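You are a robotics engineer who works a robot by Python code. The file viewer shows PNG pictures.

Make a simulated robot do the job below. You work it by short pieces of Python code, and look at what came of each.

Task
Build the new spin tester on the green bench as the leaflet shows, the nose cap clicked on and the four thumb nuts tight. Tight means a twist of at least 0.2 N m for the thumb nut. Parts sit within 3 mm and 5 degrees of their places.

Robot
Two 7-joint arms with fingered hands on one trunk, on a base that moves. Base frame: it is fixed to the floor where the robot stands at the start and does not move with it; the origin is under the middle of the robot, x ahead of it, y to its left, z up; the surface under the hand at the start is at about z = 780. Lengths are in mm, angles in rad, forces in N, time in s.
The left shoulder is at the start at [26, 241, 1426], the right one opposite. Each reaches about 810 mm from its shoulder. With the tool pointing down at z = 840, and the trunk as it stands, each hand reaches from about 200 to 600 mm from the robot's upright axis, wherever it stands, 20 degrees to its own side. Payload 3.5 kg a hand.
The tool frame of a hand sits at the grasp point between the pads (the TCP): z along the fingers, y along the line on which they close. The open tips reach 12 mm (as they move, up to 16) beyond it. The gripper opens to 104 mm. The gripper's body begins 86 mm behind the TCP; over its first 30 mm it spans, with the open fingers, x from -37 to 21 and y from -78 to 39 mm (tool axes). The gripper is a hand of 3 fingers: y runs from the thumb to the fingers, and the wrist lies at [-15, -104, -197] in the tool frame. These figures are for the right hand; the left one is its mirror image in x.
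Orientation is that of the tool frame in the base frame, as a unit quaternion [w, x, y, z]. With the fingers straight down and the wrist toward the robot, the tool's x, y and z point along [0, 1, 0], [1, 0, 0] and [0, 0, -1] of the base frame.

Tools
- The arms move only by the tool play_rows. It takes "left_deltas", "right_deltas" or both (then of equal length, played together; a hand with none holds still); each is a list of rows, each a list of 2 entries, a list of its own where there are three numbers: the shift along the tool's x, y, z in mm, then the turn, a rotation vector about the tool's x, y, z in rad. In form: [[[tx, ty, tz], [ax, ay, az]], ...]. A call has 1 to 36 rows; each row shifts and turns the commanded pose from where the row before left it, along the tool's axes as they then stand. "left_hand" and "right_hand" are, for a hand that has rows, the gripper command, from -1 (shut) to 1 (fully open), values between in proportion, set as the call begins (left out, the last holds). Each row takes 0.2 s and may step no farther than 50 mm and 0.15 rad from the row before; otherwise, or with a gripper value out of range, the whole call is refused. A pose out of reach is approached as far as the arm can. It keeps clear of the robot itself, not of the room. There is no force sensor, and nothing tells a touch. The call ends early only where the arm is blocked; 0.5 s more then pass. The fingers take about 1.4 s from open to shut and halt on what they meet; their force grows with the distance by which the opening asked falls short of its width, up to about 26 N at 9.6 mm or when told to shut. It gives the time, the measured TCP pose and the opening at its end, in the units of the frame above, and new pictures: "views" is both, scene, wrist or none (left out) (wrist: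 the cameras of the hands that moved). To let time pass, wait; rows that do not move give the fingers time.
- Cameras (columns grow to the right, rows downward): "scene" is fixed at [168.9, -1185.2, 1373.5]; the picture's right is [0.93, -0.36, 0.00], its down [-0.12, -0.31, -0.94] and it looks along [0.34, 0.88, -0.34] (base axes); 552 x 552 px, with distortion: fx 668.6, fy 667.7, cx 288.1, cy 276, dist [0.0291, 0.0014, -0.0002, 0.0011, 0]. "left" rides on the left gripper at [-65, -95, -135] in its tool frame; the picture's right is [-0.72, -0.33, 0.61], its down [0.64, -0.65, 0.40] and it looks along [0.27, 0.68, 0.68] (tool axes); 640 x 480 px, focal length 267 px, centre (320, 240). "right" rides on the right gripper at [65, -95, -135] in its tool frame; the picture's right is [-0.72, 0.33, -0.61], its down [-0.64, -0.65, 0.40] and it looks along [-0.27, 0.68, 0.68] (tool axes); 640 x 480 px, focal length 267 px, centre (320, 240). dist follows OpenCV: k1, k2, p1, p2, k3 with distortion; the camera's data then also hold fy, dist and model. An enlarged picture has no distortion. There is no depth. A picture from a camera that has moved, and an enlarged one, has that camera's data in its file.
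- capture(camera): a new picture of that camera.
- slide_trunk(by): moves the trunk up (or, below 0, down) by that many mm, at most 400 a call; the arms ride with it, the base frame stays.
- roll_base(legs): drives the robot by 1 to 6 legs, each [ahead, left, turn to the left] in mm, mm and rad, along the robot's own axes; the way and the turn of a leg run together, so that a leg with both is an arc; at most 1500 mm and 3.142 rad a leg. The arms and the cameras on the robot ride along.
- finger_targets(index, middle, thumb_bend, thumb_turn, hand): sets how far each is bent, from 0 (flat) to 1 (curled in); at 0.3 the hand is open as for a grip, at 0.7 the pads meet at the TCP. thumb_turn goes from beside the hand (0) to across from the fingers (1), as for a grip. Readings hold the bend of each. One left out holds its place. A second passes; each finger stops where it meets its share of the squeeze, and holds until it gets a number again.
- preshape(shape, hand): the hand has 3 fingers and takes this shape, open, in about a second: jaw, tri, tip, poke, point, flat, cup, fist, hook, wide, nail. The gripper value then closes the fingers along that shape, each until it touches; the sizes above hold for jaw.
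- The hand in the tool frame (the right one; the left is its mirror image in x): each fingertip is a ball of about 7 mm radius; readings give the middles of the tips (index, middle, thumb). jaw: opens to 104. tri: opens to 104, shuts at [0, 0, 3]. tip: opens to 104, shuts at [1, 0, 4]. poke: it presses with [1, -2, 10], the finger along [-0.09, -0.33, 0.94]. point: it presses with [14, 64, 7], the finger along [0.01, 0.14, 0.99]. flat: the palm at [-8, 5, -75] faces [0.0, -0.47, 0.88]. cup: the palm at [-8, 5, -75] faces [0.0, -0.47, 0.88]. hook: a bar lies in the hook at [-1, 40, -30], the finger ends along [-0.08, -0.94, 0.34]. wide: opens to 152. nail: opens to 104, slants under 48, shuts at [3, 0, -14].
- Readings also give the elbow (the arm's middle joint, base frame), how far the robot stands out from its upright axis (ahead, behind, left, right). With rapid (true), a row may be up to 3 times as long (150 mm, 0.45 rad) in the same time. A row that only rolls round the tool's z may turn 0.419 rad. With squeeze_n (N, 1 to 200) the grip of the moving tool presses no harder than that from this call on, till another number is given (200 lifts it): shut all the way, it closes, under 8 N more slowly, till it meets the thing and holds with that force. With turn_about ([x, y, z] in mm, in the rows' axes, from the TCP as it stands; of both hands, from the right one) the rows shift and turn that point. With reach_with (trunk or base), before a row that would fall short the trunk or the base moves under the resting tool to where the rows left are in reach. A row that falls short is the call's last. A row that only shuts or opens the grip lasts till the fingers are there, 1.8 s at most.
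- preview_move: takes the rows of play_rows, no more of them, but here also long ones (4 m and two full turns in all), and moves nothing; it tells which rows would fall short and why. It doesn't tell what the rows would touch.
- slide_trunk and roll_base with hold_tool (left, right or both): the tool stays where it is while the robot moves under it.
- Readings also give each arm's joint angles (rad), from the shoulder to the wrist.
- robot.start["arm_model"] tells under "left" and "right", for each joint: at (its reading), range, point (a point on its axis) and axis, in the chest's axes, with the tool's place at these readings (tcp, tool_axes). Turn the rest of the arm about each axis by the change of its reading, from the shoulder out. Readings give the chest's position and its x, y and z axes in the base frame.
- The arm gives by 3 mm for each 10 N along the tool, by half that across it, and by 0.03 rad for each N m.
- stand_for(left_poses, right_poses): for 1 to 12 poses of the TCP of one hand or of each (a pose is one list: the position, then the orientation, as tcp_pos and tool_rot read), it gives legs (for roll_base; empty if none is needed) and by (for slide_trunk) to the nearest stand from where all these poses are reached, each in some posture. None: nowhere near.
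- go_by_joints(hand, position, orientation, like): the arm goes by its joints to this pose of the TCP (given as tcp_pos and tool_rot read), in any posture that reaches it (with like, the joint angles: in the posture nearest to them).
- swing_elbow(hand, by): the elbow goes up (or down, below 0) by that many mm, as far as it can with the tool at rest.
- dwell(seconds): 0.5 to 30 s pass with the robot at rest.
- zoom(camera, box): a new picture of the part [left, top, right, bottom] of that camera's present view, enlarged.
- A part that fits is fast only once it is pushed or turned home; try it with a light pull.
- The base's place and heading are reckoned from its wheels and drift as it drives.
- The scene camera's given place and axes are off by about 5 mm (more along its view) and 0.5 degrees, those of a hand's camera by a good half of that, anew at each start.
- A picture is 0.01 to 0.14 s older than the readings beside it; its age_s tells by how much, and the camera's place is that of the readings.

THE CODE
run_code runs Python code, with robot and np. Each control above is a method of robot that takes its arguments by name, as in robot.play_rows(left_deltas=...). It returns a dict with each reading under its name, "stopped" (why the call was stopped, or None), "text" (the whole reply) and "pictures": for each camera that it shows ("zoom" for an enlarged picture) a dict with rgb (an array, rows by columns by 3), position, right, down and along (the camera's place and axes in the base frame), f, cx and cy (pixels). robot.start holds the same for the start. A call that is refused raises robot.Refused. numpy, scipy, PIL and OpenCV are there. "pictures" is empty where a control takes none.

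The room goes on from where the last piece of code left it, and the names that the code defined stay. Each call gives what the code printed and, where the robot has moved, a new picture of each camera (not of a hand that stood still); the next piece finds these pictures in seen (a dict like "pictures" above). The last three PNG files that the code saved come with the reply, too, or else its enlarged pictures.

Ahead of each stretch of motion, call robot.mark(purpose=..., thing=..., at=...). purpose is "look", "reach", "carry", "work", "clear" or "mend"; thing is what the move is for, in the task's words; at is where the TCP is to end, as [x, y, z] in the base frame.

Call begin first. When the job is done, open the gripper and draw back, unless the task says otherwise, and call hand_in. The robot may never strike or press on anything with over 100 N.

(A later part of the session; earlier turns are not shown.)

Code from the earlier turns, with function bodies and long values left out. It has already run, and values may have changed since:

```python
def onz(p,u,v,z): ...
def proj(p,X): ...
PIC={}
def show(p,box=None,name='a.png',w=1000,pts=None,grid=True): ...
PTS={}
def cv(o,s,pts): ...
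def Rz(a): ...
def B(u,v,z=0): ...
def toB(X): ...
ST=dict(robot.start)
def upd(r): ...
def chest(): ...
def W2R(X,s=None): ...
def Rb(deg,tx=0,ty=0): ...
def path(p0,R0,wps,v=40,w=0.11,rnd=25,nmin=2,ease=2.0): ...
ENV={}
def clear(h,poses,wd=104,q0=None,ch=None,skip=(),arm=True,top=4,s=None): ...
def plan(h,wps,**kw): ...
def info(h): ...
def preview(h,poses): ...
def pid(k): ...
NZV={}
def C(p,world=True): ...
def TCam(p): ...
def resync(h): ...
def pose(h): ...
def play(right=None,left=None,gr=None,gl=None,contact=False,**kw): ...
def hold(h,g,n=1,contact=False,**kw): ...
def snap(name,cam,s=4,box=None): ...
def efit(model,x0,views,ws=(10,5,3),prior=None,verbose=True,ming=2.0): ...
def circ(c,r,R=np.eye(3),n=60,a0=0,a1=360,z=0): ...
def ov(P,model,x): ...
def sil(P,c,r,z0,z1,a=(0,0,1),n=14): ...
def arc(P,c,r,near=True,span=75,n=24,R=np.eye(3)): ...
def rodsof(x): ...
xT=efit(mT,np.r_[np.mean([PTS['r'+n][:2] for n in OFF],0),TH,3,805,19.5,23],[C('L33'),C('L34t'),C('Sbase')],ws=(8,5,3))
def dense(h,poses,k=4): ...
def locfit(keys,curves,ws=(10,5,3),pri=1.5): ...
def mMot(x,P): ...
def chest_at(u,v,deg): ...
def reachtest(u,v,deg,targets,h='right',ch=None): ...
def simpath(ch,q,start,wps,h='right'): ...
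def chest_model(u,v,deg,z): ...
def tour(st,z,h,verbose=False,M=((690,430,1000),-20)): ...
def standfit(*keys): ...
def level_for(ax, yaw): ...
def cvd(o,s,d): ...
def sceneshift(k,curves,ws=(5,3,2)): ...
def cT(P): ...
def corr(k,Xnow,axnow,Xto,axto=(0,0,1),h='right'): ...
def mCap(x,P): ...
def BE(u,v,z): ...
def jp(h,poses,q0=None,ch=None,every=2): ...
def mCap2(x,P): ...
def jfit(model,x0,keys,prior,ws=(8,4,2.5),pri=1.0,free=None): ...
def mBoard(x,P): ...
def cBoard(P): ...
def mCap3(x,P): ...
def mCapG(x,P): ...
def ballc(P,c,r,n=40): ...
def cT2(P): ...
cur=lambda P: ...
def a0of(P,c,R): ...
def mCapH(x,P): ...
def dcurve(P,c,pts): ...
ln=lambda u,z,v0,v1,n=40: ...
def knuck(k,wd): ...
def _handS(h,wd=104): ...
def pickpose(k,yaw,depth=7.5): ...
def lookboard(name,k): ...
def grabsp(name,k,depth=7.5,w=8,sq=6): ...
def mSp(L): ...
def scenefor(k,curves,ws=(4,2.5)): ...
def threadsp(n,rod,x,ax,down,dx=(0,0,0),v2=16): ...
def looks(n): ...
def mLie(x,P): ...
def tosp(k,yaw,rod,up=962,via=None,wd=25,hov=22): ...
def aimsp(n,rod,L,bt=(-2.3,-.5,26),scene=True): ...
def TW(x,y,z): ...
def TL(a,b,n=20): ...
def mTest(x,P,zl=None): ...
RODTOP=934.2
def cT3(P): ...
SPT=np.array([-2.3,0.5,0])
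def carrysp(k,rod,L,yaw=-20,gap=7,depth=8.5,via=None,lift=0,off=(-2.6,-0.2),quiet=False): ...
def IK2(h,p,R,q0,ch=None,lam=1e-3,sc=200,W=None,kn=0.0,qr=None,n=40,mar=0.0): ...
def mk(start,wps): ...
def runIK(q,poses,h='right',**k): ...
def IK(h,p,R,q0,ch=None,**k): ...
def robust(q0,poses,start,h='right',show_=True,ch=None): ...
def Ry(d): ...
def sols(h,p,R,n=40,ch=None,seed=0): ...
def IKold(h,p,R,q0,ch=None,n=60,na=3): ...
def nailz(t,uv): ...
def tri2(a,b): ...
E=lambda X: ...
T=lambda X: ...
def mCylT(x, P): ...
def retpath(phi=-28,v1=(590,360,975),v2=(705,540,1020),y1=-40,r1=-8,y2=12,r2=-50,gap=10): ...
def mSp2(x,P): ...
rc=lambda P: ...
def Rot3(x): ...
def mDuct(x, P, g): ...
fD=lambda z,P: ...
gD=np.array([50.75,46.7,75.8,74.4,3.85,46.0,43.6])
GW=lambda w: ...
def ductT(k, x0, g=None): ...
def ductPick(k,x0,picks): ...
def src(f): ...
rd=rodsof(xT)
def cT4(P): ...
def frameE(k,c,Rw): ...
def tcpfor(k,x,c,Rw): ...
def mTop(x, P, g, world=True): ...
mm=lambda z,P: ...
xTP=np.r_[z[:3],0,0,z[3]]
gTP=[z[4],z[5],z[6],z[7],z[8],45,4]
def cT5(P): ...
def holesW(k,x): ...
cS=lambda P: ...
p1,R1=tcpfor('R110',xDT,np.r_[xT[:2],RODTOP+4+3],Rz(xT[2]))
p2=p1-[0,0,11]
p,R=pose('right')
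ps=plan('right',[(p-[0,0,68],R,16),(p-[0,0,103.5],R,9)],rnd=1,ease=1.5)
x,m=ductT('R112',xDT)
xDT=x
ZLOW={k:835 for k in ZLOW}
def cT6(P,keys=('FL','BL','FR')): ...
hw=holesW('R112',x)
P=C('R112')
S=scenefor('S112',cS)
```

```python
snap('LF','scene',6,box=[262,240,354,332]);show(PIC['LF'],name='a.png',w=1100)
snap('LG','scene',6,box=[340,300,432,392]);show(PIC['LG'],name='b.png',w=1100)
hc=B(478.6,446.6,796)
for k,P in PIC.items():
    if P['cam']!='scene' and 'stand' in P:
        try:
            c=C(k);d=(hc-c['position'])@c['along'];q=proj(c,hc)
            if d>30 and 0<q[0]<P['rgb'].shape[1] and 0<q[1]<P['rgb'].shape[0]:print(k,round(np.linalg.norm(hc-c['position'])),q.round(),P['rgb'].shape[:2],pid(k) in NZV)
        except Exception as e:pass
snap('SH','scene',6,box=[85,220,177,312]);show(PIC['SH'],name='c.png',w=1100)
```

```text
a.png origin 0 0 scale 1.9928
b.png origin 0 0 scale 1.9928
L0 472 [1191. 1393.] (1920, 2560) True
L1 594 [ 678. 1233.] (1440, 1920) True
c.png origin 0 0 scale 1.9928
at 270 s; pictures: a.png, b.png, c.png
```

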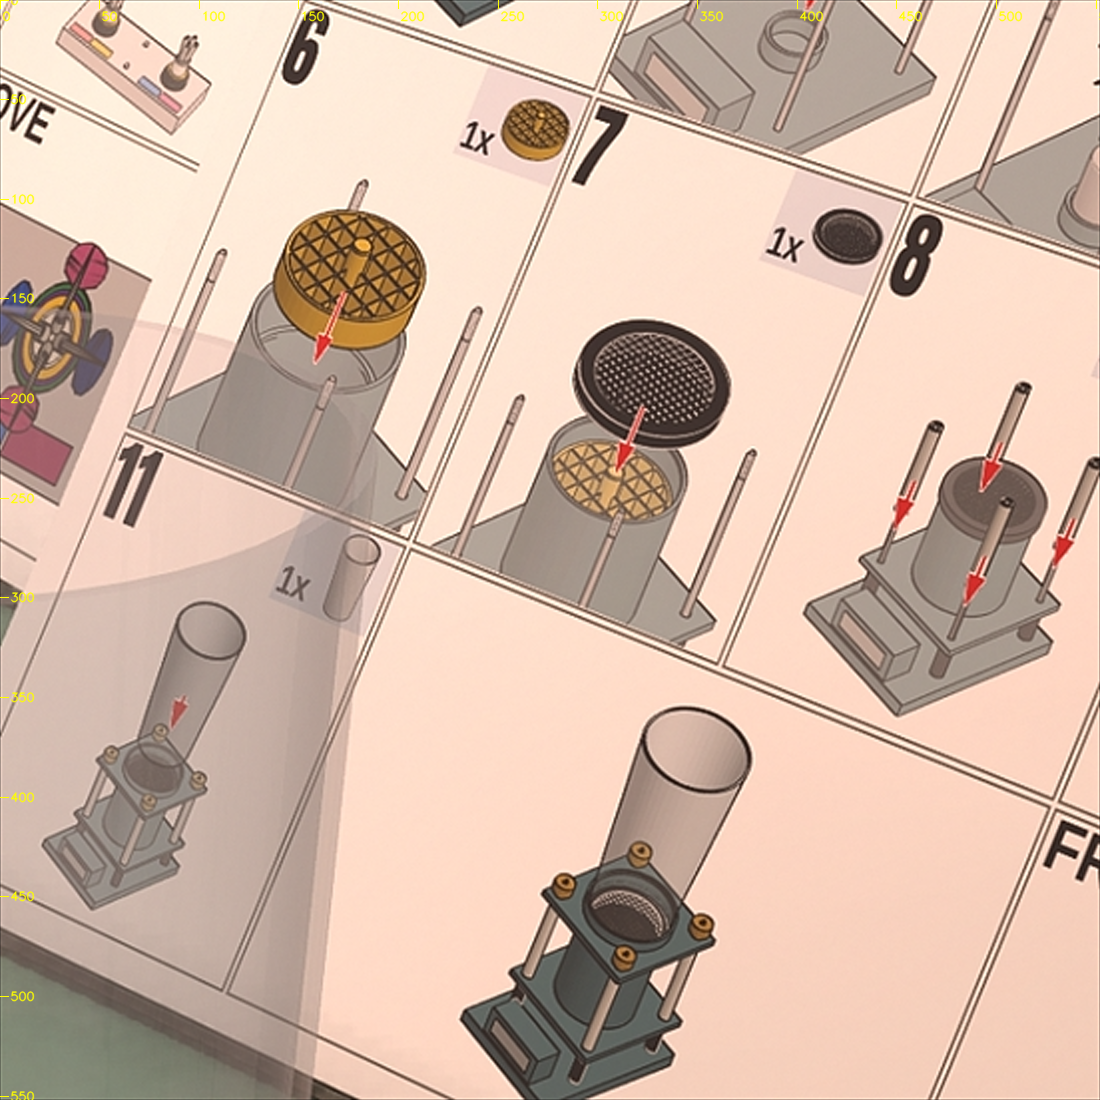

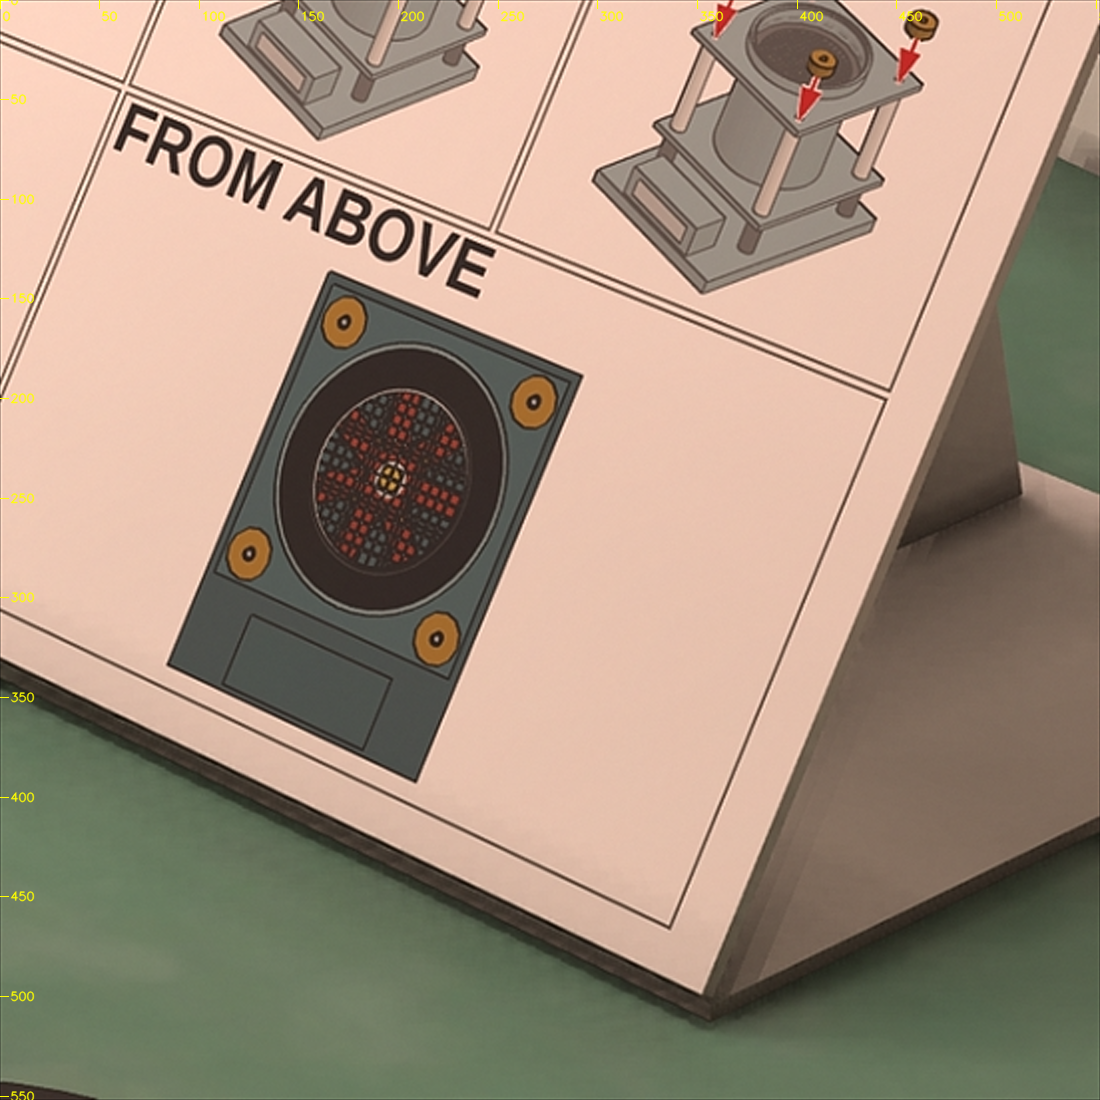

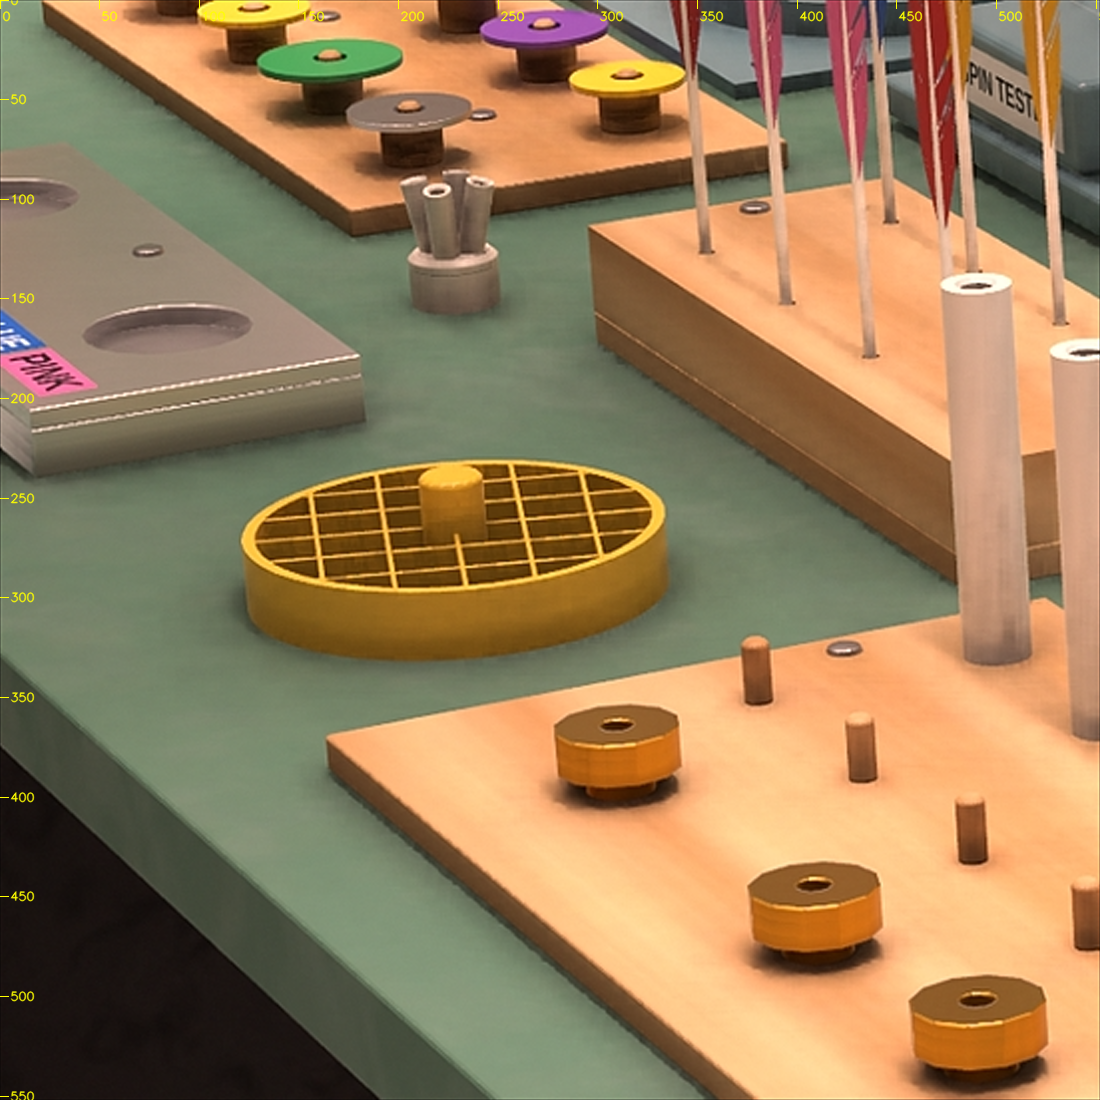

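```python
S=C('SH')
def mHon(x,P,g,grid=True):
    # x: centre of honeycomb top, tilts, yaw; g: Ro,Ri,H,knob r,knob h,pitch
    Ro,Ri,H,kr,kh,pt=g;R=Rot3(x[3:6]);c=np.array(x[:3]);a=R[:,2];a0=a0of(P,c,R)
    out=[circ(c,Ro,R,48),circ(c-a*H,Ro,R,20,a0-60,a0+60)]+sil(P,c,Ro,-H+2,-2,a,5)+sil(P,c,kr,2,kh-3,a,8)+[circ(c+a*(kh-.6),kr-.6,R,10,a0+120,a0+240)]
    return out
mm=lambda z,P:mHon(np.r_[z[:3],0,0,0],P,[z[3],44,z[2]-780.3,z[4],z[5],15])
z=efit(mm,np.r_[B(478.6,446.6,795.3),46,7,16],[S],ws=(6,3,2));print(toB(z[:3]))
a=onz(S,*cv((0,0),1.9928,(380,475)),z[2]);b=onz(S,*cv((0,0),1.9928,(396,588)),z[2]);d=toB(a-b);print(np.degrees(np.arctan2(d[1],d[0])))
a=onz(S,*cv((0,0),1.9928,(511,464)),z[2]);b=onz(S,*cv((0,0),1.9928,(536,574)),z[2]);d=toB(a-b);print(np.degrees(np.arctan2(d[1],d[0])))
show(S,box=[100,210,360,350],name='c.png',pts=ov(S,mm,z),w=1200)
for k,n in (('L0','a.png'),):
    P=C(k);q=proj(P,z[:3]);show(P,box=[q[0]-200,q[1]-200,q[0]+200,q[1]+200],name=n,pts=ov(P,mm,z),w=900)
xH=z.copy()
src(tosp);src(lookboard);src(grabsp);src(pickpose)
```

```text
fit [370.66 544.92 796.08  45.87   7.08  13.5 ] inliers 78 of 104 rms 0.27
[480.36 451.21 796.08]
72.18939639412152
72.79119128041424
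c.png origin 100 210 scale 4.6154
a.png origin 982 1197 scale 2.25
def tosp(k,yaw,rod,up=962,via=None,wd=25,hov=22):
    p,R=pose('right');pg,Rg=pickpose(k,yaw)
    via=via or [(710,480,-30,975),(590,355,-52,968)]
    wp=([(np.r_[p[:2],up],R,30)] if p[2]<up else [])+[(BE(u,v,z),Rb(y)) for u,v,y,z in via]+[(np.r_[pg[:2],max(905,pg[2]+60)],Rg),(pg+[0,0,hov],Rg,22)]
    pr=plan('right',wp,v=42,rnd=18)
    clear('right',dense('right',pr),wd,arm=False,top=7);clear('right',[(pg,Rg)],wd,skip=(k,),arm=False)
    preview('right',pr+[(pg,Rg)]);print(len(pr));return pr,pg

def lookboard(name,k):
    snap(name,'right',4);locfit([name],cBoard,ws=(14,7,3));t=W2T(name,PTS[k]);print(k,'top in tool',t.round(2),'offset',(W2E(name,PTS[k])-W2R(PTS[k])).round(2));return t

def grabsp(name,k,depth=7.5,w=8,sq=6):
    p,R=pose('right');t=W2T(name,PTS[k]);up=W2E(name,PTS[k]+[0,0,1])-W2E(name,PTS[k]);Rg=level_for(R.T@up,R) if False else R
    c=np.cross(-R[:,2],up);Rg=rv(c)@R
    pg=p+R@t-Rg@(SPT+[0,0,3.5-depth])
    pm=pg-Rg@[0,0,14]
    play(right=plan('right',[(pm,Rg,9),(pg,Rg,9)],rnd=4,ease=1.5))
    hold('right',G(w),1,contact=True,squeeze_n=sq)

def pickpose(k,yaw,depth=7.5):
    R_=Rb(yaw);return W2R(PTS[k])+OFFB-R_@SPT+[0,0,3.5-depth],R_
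at 270 s; pictures: c.png, a.png
```

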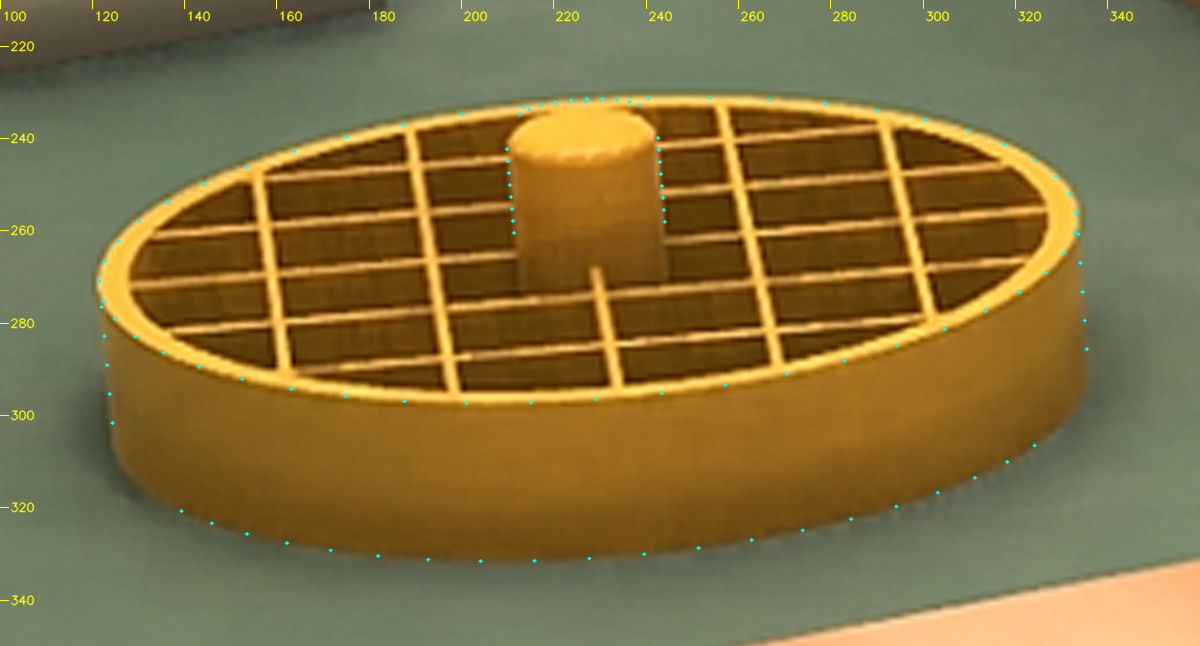

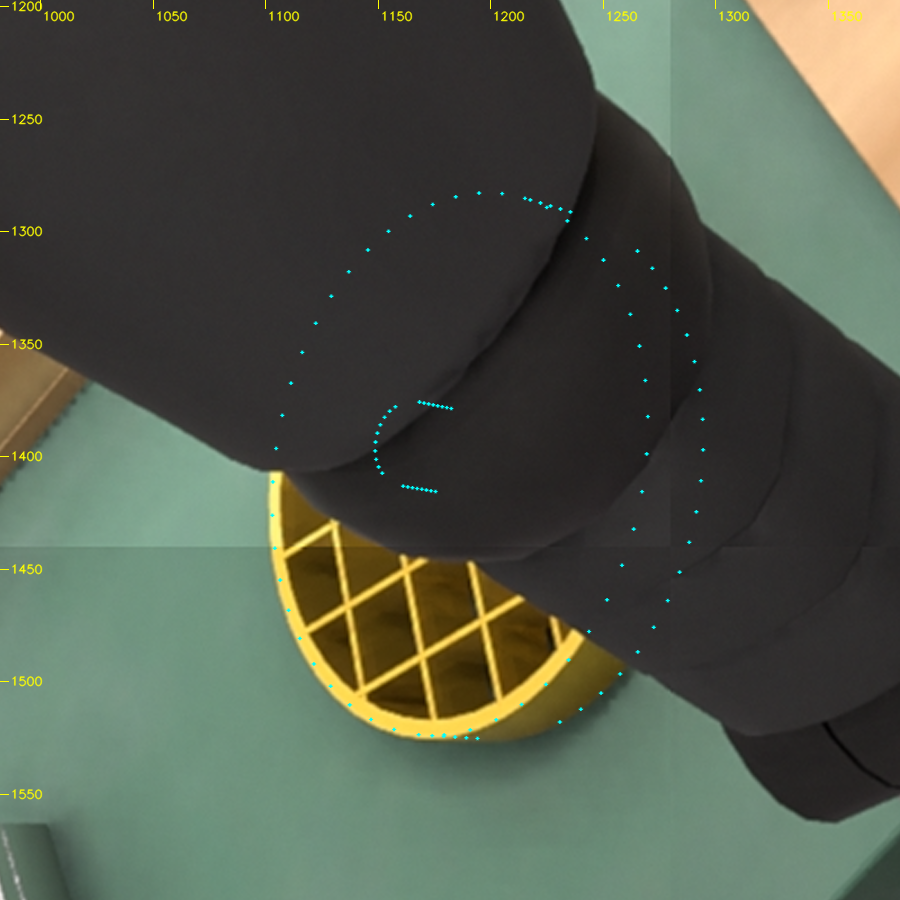

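```python
ENV['honey']=('c',toB(xH[:3])[:2],46,781,796);ENV['knob']=('c',toB(xH[:3])[:2],7,796,808)
ENV['duct']=('c',np.array([839.89,678.96]),51,824,904);ENV['ductpl']=('b',np.array([839.89,678.96,826]),np.array([74.5,74.5,2]),np.eye(3))
for k in ('cap','fan','shaft','motor','socket','sBL','sBR','sFL','sFR'):ENV.pop(k,None)
PTS['knob']=np.r_[xH[:2],808.2]
p,R=pose('right');q0=ST['right_joint angles']
for yw in (-17,-30,-37,-47):
    Rg=Rb(yw);pg=W2R(PTS['knob'])-Rg@SPT*[1,1,0]+[0,0,0]
    wp=[(np.r_[p[:2],960],R,30),(BE(700,590,972),Rb(yw*.3)),(BE(545,490,965),Rb(yw*.85)),(np.r_[pg[:2],890],Rg),(pg+[0,0,22],Rg,22)]
    pr=plan('right',wp,v=42,rnd=18);print('yaw',yw,len(pr))
    Q=robust(q0,pr+[(pg,Rg)],(p,R));clear('right',dense('right',pr),30,arm=False,top=4,skip=('duct',))
    Rp=Rb(yw+17);pp=BE(839.9,679,901)
    back=path(pg,Rg,[(pg+[0,0,100],Rg),(BE(520,475,982),Rb(yw+3)),(BE(800,660,980),Rp),(pp+[0,0,45],Rp),(pp,Rp)],v=35)
    Q2=robust(Q[-1],back,(pg,Rg))
```

```text
yaw -17 18
end [ 0.3   1.63 -1.66  2.27 -0.44 -1.09  2.49] err 35.6 margin [1.23 0.46 0.91 0.01 2.19 0.6  0.51] | j1 of variants [0.3, 0.01, 0.19, 0.09] errs [36, 36, 36, 36] max j2 2.10
right clear: [('feathers', 16, 'finger', 45), ('knob', 17, 'finger', 71), ('rodFR', 23, 'finger', 20), ('honey', 23, 'finger', 71)] 
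end [-1.17  2.56  0.34  1.42  0.96 -0.41  1.84] err 52.5 margin [-0.02  0.    0.91  0.02  1.79  0.92  0.49] | j1 of variants [-1.17, -1.17, -1.17, -1.17] errs [53, 53, 53, 53] max j2 2.56
yaw -30 18
end [ 0.07  1.58 -1.38  2.3  -0.25 -1.23  2.56] err 41.5 margin [1.21 0.5  1.19 0.01 2.21 0.57 0.42] | j1 of variants [0.07, -0.23, -0.98, -0.16] errs [42, 41, 41, 41] max j2 2.07
right clear: [('feathers', 16, 'finger', 45), ('knob', 17, 'finger', 71), ('rodFR', 23, 'finger', 20), ('honey', 23, 'finger', 71)] 
end [-1.15  2.57  0.38  1.47  1.03 -0.57  1.97] err 70.8 margin [0.   0.   1.19 0.01 1.71 0.77 0.34] | j1 of variants [-1.15, -1.15, -1.15, -1.16] errs [71, 71, 71, 71] max j2 2.57
yaw -37 18
end [-0.03  1.55 -1.23  2.31 -0.15 -1.3   2.6 ] err 43.3 margin [1.12 0.53 1.33 0.01 2.22 0.55 0.37] | j1 of variants [-0.03, -0.31, -0.96, -0.24] errs [43, 43, 43, 43] max j2 2.04
right clear: [('feathers', 16, 'finger', 45), ('knob', 17, 'finger', 71), ('rodFR', 22, 'finger', 20), ('honey', 23, 'finger', 71)] 
end [-1.14  2.56  0.39  1.49  1.08 -0.64  2.03] err 71.7 margin [0.01 0.   1.33 0.02 1.67 0.7  0.3 ] | j1 of variants [-1.14, -1.14, -1.14, -1.15] errs [72, 72, 72, 72] max j2 2.56
yaw -47 18
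end [-0.14  1.51 -1.06  2.31 -0.01 -1.39  2.64] err 43.7 margin [1.02 0.6  1.51 0.01 2.2  0.51 0.3 ] | j1 of variants [-0.14, -0.31, -0.93, -0.28] errs [44, 44, 44, 44] max j2 1.96
right clear: [('feathers', 17, 'finger', 45), ('knob', 17, 'finger', 71), ('rodFR', 22, 'finger', 20), ('honey', 23, 'finger', 71)] 
end [-1.13  2.56  0.41  1.5   1.15 -0.73  2.11] err 70.0 margin [0.02 0.   1.51 0.03 1.61 0.61 0.3 ] | j1 of variants [-1.13, -1.13, -1.13, -1.15] errs [70, 70, 70, 70] max j2 2.56
at 270 s; pictures: none, as the robot has not moved
```

```python
def chup(dz):
    c,Rc=chest();hd=ST['robot x, y, heading'][2];f=dz/(1426.7-c[2]+1e-9) if c[2]<1400 else 0
    a0=np.arcsin(-Rc[2,0]);a=a0+(0.0176-a0)*f;xy=np.array(ST['robot x, y, heading'][:2]);off=Rz(-hd)[:2,:2]@(c[:2]-xy);off=off+(np.array([5.1,1.4])-off)*f
    return np.r_[xy+Rz(hd)[:2,:2]@off,c[2]+dz],Rz(hd)@Ry(np.degrees(a))
for dz in (60,100,140):
  ch=chup(dz)
  # slide with the tool riding up = withdrawal
  pa=p+[0,0,dz]
  for yw in (-17,-37):
    Rg=Rb(yw);pg=W2R(PTS['knob'])-Rg@SPT*[1,1,0]
    wp=[(BE(700,590,max(972,pa[2]-20)),Rb(yw*.3)),(BE(545,490,965),Rb(yw*.85)),(np.r_[pg[:2],890],Rg),(pg+[0,0,22],Rg,22)]
    pr=path(pa,R,wp,v=42,rnd=18);print('dz',dz,'yaw',yw,len(pr))
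    Q=robust(q0,pr+[(pg,Rg)],(pa,R),ch=ch)
    Rp=Rb(yw+17);pp=BE(839.9,679,901)
    back=path(pg,Rg,[(pg+[0,0,100],Rg),(BE(520,475,982),Rb(yw+3)),(BE(800,660,980),Rp),(pp+[0,0,45],Rp),(pp,Rp)],v=35)
    Q2=robust(Q[-1],back,(pg,Rg),ch=ch)
```

```text
dz 60 yaw -17 16
end [-0.21  1.42 -1.12  2.04 -0.44 -1.03  2.44] err 0.2 margin [0.93 0.68 1.43 0.05 2.34 0.74 0.5 ] | j1 of variants [-0.21, -0.19, -0.24, -0.19] errs [0, 0, 0, 0] max j2 1.88
end [-1.15  2.5   0.26  1.55  0.58 -0.36  2.19] err 83.8 margin [0.01 0.07 1.44 0.02 2.   0.91 0.47] | j1 of variants [-1.15, 0.7, -1.12, 0.71] errs [84, 8, 84, 8] max j2 2.50
dz 60 yaw -37 16
end [-0.33  1.33 -0.89  2.08 -0.18 -1.22  2.46] err 0.2 margin [0.79 0.77 1.68 0.03 2.39 0.68 0.43] | j1 of variants [-0.33, -0.25, -0.85, -0.32] errs [0, 0, 0, 0] max j2 1.80
end [ 0.77  0.54 -0.68  1.16  0.22 -1.21  1.11] err 16.7 margin [0.78 0.64 1.68 0.01 2.41 0.41 0.39] | j1 of variants [0.77, 0.75, -1.17, 0.77] errs [17, 17, 100, 17] max j2 1.93
dz 100 yaw -17 16
end [-0.38  1.26 -0.9   1.88 -0.45 -0.94  2.33] err 0.2 margin [0.71 0.83 1.67 0.17 2.41 0.79 0.57] | j1 of variants [-0.38, -0.3, -0.47, -0.37] errs [0, 0, 0, 0] max j2 1.74
end [ 0.71  0.54 -0.65  1.01  0.38 -0.88  0.7 ] err 0.2 margin [0.7  0.68 1.67 0.1  2.41 0.79 0.51] | j1 of variants [0.71, 0.7, -1.17, 0.71] errs [0, 0, 152, 0] max j2 1.88
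dz 100 yaw -37 16
end [-0.42  1.15 -0.74  1.91 -0.23 -1.14  2.33] err 0.2 margin [0.65 0.95 1.82 0.15 2.43 0.73 0.55] | j1 of variants [-0.42, -0.3, -0.69, -0.43] errs [0, 0, 0, 0] max j2 1.61
end [ 0.76  0.47 -0.7   0.96  0.19 -1.07  1.12] err 0.1 margin [0.62 0.81 1.82 0.07 2.54 0.51 0.48] | j1 of variants [0.76, 0.75, 0.78, 0.76] errs [0, 0, 0, 0] max j2 1.75
dz 140 yaw -17 16
end [-0.43  1.08 -0.77  1.7  -0.49 -0.83  2.23] err 0.2 margin [0.61 1.01 1.8  0.3  2.37 0.79 0.7 ] | j1 of variants [-0.43, -0.32, -0.67, -0.44] errs [0, 0, 0, 0] max j2 1.55
end [ 0.75  0.46 -0.72  0.75  0.4  -0.71  0.68] err 0.1 margin [0.57 0.86 1.8  0.23 2.37 0.9  0.63] | j1 of variants [0.75, 0.74, 0.77, 0.75] errs [0, 0, 0, 0] max j2 1.70
dz 140 yaw -37 16
end [-0.41  1.   -0.7   1.73 -0.28 -1.05  2.25] err 0.2 margin [0.63 1.08 1.86 0.28 2.43 0.74 0.69] | j1 of variants [-0.41, -0.29, -0.58, -0.43] errs [0, 0, 0, 0] max j2 1.41
end [ 0.8   0.37 -0.74  0.67  0.16 -0.88  1.13] err 0.2 margin [0.59 0.77 1.82 0.2  2.58 0.6  0.64] | j1 of variants [0.8, 0.79, 0.82, 0.8] errs [0, 0, 0, 0] max j2 1.53
at 270 s; pictures: none, as the robot has not moved
```

```python
p,R=pose('right')
play(right=[(p-[0,0,1.3],R)],contact=True)
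robot.mark(purpose='clear',thing='duct',at=(p+[0,0,125]).tolist())
hold('right',GW(120),1)
snap('R113','right',4);show(PIC['R113'],name='b.png',w=1000)
```

```text
right meas-cmd [-0.2  1.3  2.7] [-0.01 -0.07 -0.13]
right t 270.7 tcp [682.64 822.75 898.12] benchW [839.9 681.5 898.1] yaw/tilt [-2.58 -1.37 -1.12] w 96.1 q [0.787, 0.719, -0.682, 1.415, 0.424, -1.208, 0.853] elbowB [ 515.  496. 1090.] tips [[5.4, 54.4, 3.9], [-10.6, 51.9, 4.7], [1.2, -51.8, 4.3]]
right meas-cmd [-0.5  0.3  0.1] [-0.06 -0.02 -0.07]
right t 272.3 tcp [682.44 822.85 898.16] benchW [839.7 681.6 898.2] yaw/tilt [-2.61 -1.37 -1.14] w 121.3 q [0.784, 0.719, -0.682, 1.414, 0.422, -1.204, 0.853] elbowB [ 518.  496. 1087.] tips [[6.1, 66.3, -2.6], [-10.2, 67.5, 0.9], [-0.4, -67.2, -2.4]]
b.png origin 0 0 scale 0.3906
at 272 s; pictures: scene, right, b.png
```

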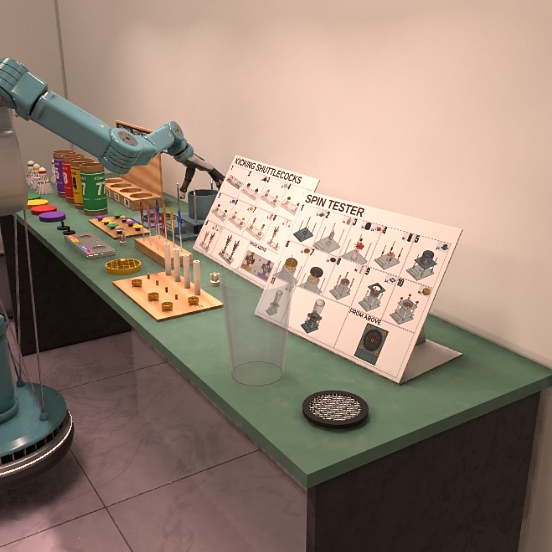

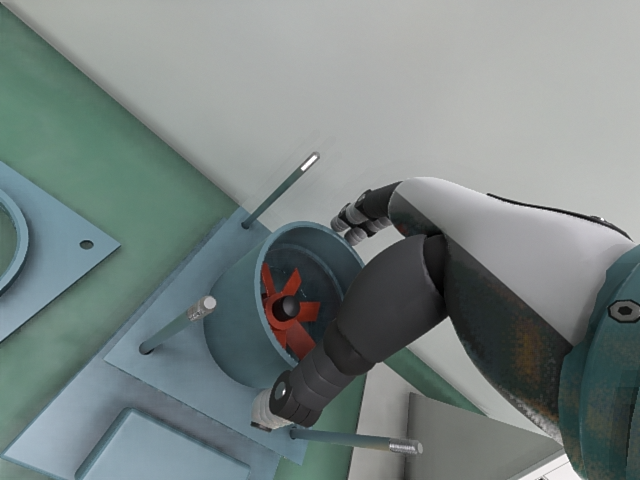

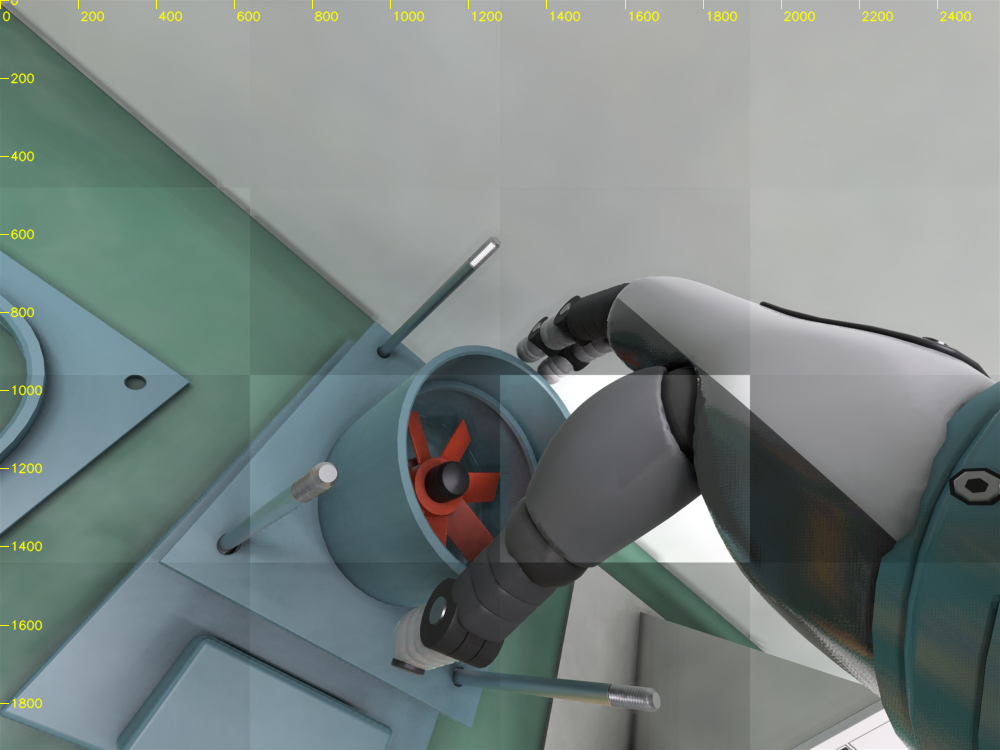

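```python
locfit(['R113'],cT6,ws=(10,5,2.5))
md=lambda x,P:mDuct(x,P,gD)
xDW=efit(md,np.r_[xT[:2],827.8,0,0,xT[2]],[C('R113')],ws=(6,3,2));print(toB(xDW[:3]),np.degrees(xDW[3:]-[0,0,xT[2]]))
r=upd(robot.slide_trunk(by=125));resync('right');resync('left');info('right');print(ST['chest position'])
snap('R114','right',4);snap('S114','scene',6,box=[150,160,242,252])
P=C('R114');show(P,name='b.png',w=1200,pts=[proj(P,c) for c in cT6(P)]+ov(P,md,xDW))
```

```text
R113 nz [-1.36  0.67 -0.59] [-0.11  0.03 -0.1 ] inl 123 / 154
fit [672.2  845.12 828.49  -0.    -0.     0.21] inliers 87 of 230 rms 0.55
[839.99 678.59 828.49] [-0.08 -0.26  0.19]
right t 274.5 tcp [ 682.92  822.56 1021.6 ] benchW [ 840.1  681.2 1021.6] yaw/tilt [-2.58 -1.28 -1.16] w 121.3 q [0.681, 0.513, -0.389, 1.286, 0.255, -1.229, 0.616] elbowB [ 488.  538. 1185.] tips [[5.9, 67.5, -2.4], [-10.2, 67.5, 0.9], [-0.4, -67.2, -2.4]]
[-12.5, 816.4, 1381.2]
b.png origin 0 0 scale 0.4688
at 274 s; pictures: scene, right, left, b.png
```

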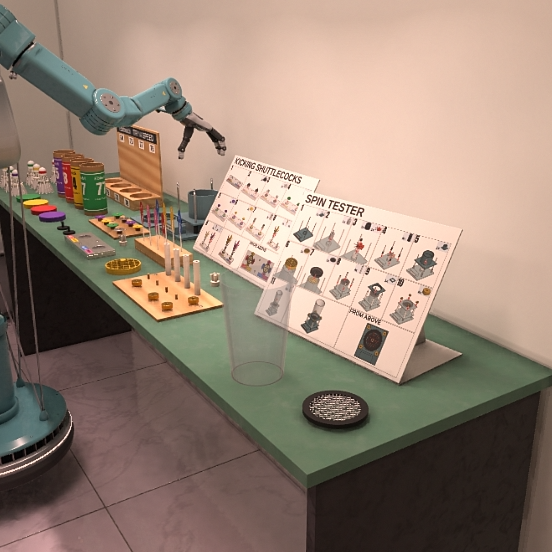

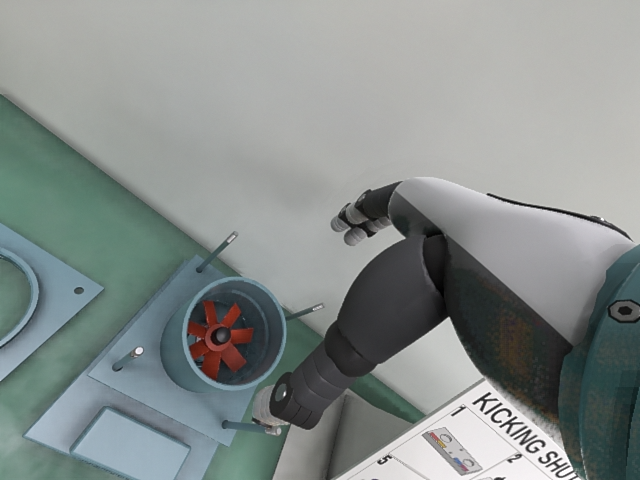

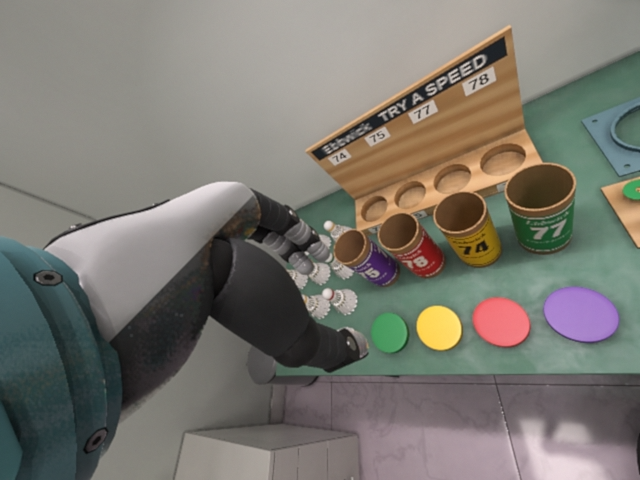

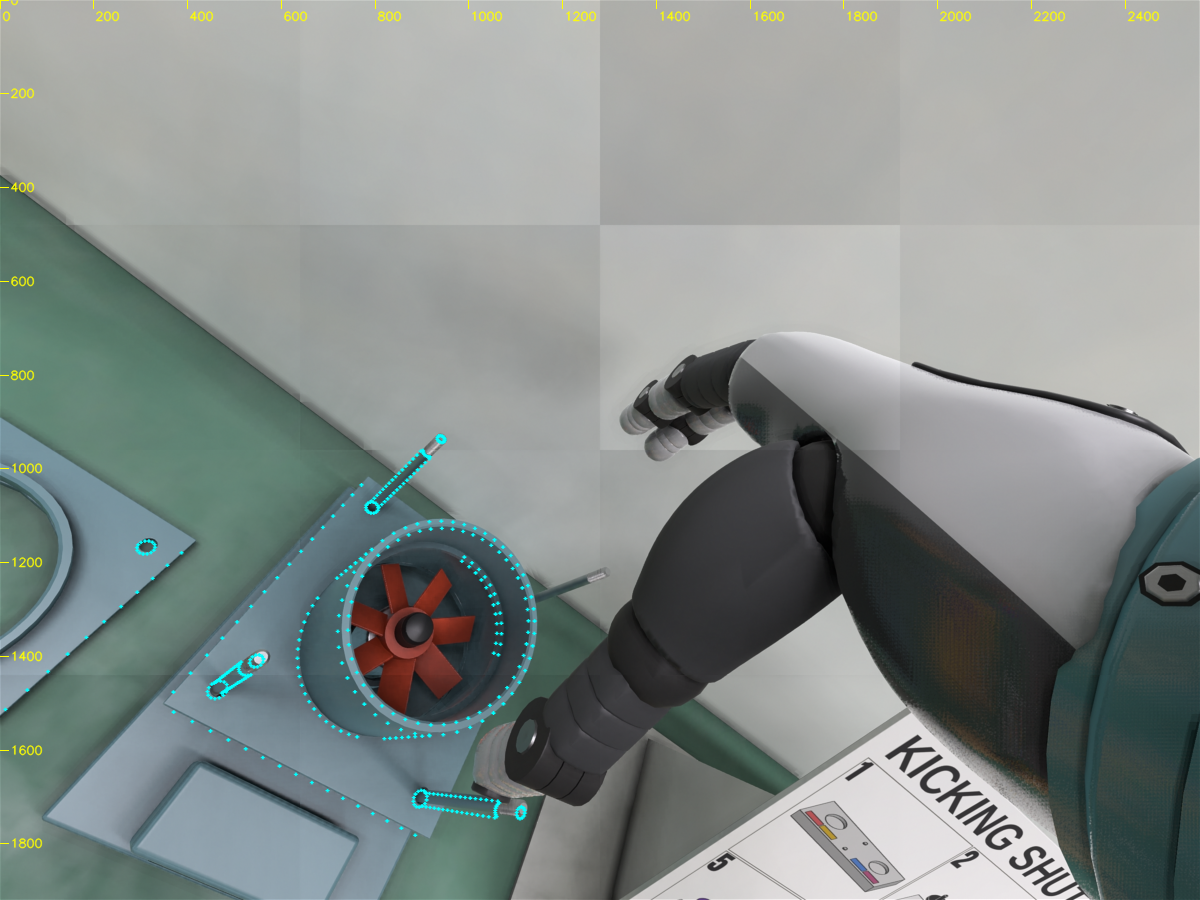

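```python
c7=lambda P:cT6(P,('FL','BL','BR'))+sil(P,rd['FR'],2.97,835,880,n=12)+[mTop(xTP,P,gTP)[i] for i in (1,7)]
locfit(['R114'],c7,ws=(10,5,2.5))
P=C('R114')
def mD2(z,P):
    g=list(gD);g[0],g[1],g[2],g[5],g[6]=z[4:9];return mDuct(np.r_[z[:3],0,0,z[3]],P,g)
z=efit(mD2,np.r_[xDW[:3],xDW[5],gD[0],gD[1],gD[2],gD[5],gD[6]],[P,C('R113')],ws=(5,3,2));print(toB(z[:3]),np.degrees(z[3]-xT[2]))
show(P,box=[560,1060,1200,1620],name='b.png',w=1200,pts=ov(P,mD2,z))
zD=z
p,R=pose('right');q0=ST['right_joint angles'];yw=-32
Rg=Rb(yw);pg=W2R(PTS['knob'])-Rg@SPT*[1,1,0]
wp=[(BE(700,590,995),Rb(yw*.4)),(BE(540,485,965),Rb(yw*.9)),(np.r_[pg[:2],890],Rg),(pg+[0,0,24],Rg,22)]
pr=plan('right',wp,v=42,rnd=18);print(len(pr))
Q=robust(q0,pr+[(pg,Rg)],(p,R));clear('right',dense('right',pr),60,top=5);preview('right',pr+[(pg,Rg)])
Rp=Rb(yw+17);pp=BE(839.9,679,901)
back=path(pg,Rg,[(pg+[0,0,100],Rg),(BE(520,475,982),Rb(yw+3)),(BE(800,660,980),Rp),(pp+[0,0,45],Rp),(pp,Rp)],v=35)
Q2=robust(Q[-1],back,(pg,Rg))
```

```text
R114 nz [-1.48  0.27 -0.13] [-0.03 -0.01 -0.14] inl 158 / 178
fit [672.01 845.06 828.87   0.21  50.85  46.93  75.98  45.88  43.41] inliers 222 of 460 rms 0.48
[839.79 678.58 828.87] 0.1742015722982902
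b.png origin 560 1060 scale 1.875
16
end [-0.71  0.42  0.1   1.8  -0.3  -0.8   1.38] err 0.2 margin [0.29 0.83 2.18 0.22 2.56 0.62 1.62] | j1 of variants [-0.71, -0.72, -0.69, -0.71] errs [0, 0, 0, 0] max j2 0.77
right clear: [('feathers', 13, 'finger', 40), ('honey', 25, 'finger', 63), ('knob', 29, 'finger', 63), ('table', 40, 'finger', 63), ('rodFR', 58, 'finger', 16)] ('ikerr 0.1', 'q', [-0.76, 0.44, 0.13, 1.91, -0.26, -0.86, 1.35], 'elbow', [157.0, 406.0, 1170.0])
every row is in reach
end [ 0.7   0.35 -0.45  0.82  0.05 -0.93  0.9 ] err 0.1 margin [0.25 0.75 2.12 0.15 2.56 0.56 1.62] | j1 of variants [0.7, 0.69, 0.72, 0.7] errs [0, 0, 0, 0] max j2 0.78
at 274 s; pictures: scene, b.png
```

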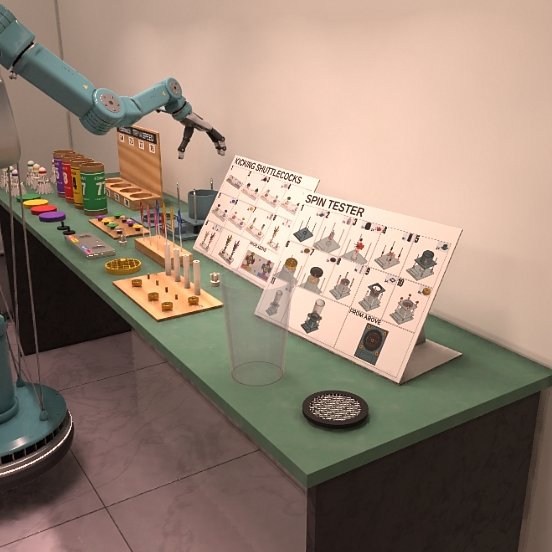

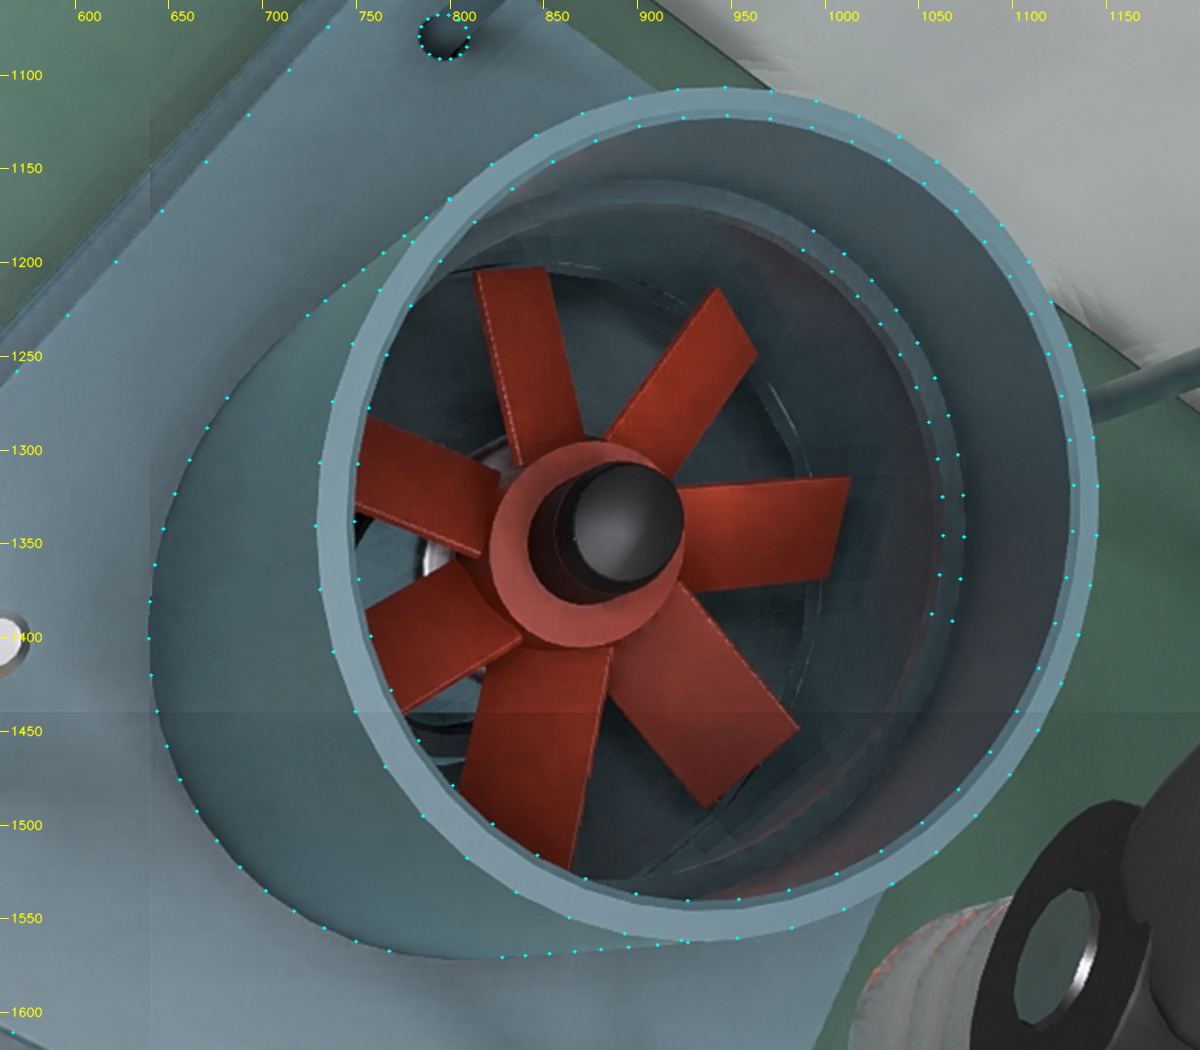

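```python
wp=[(BE(700,590,1000),Rb(yw*.4)),(BE(530,478,975),Rb(yw*.9)),(np.r_[pg[:2],890],Rg),(pg+[0,0,24],Rg,22)]
pr=plan('right',wp,v=42,rnd=18);clear('right',dense('right',pr),40,top=3)
robot.mark(purpose='reach',thing='honeycomb',at=pg.tolist())
play(right=pr,gr=GW(28))
snap('R115','right',4);snap('S115','scene',6,box=[85,220,177,312])
P=C('R115');mm=lambda z,P:mHon(np.r_[z[:3],0,0,0],P,[z[3],44,z[2]-780.3,z[4],z[5],15])
show(P,name='b.png',w=1200,pts=ov(P,mm,xH));show(PIC['S115'],name='a.png')
```

```text
right clear: [('knob', 21, 'finger', 63), ('honey', 25, 'finger', 63), ('feathers', 30, 'finger', 40)] ('ikerr 0.1', 'q', [-0.76, 0.42, 0.15, 1.91, -0.25, -0.86, 1.32], 'elbow', [155.0, 410.0, 1168.0])
right meas-cmd [-0.6  1.4  0.5] [-0.06 -0.1   0.17]
right t 278.1 tcp [373.91 531.14 832.56] benchW [480.9 454.6 832.6] yaw/tilt [-31.86  -0.09  -0.02] w 28.4 q [-0.754, 0.401, 0.162, 1.911, -0.25, -0.853, 1.292] elbowB [ 152.  415. 1167.] tips [[6.2, 19.6, 3.4], [-11.2, 21.1, 3.8], [0.3, -22.0, 3.5]]
b.png origin 0 0 scale 0.4688
a.png origin 0 0 scale 1.8116
at 278 s; pictures: scene, right, b.png, a.png
```

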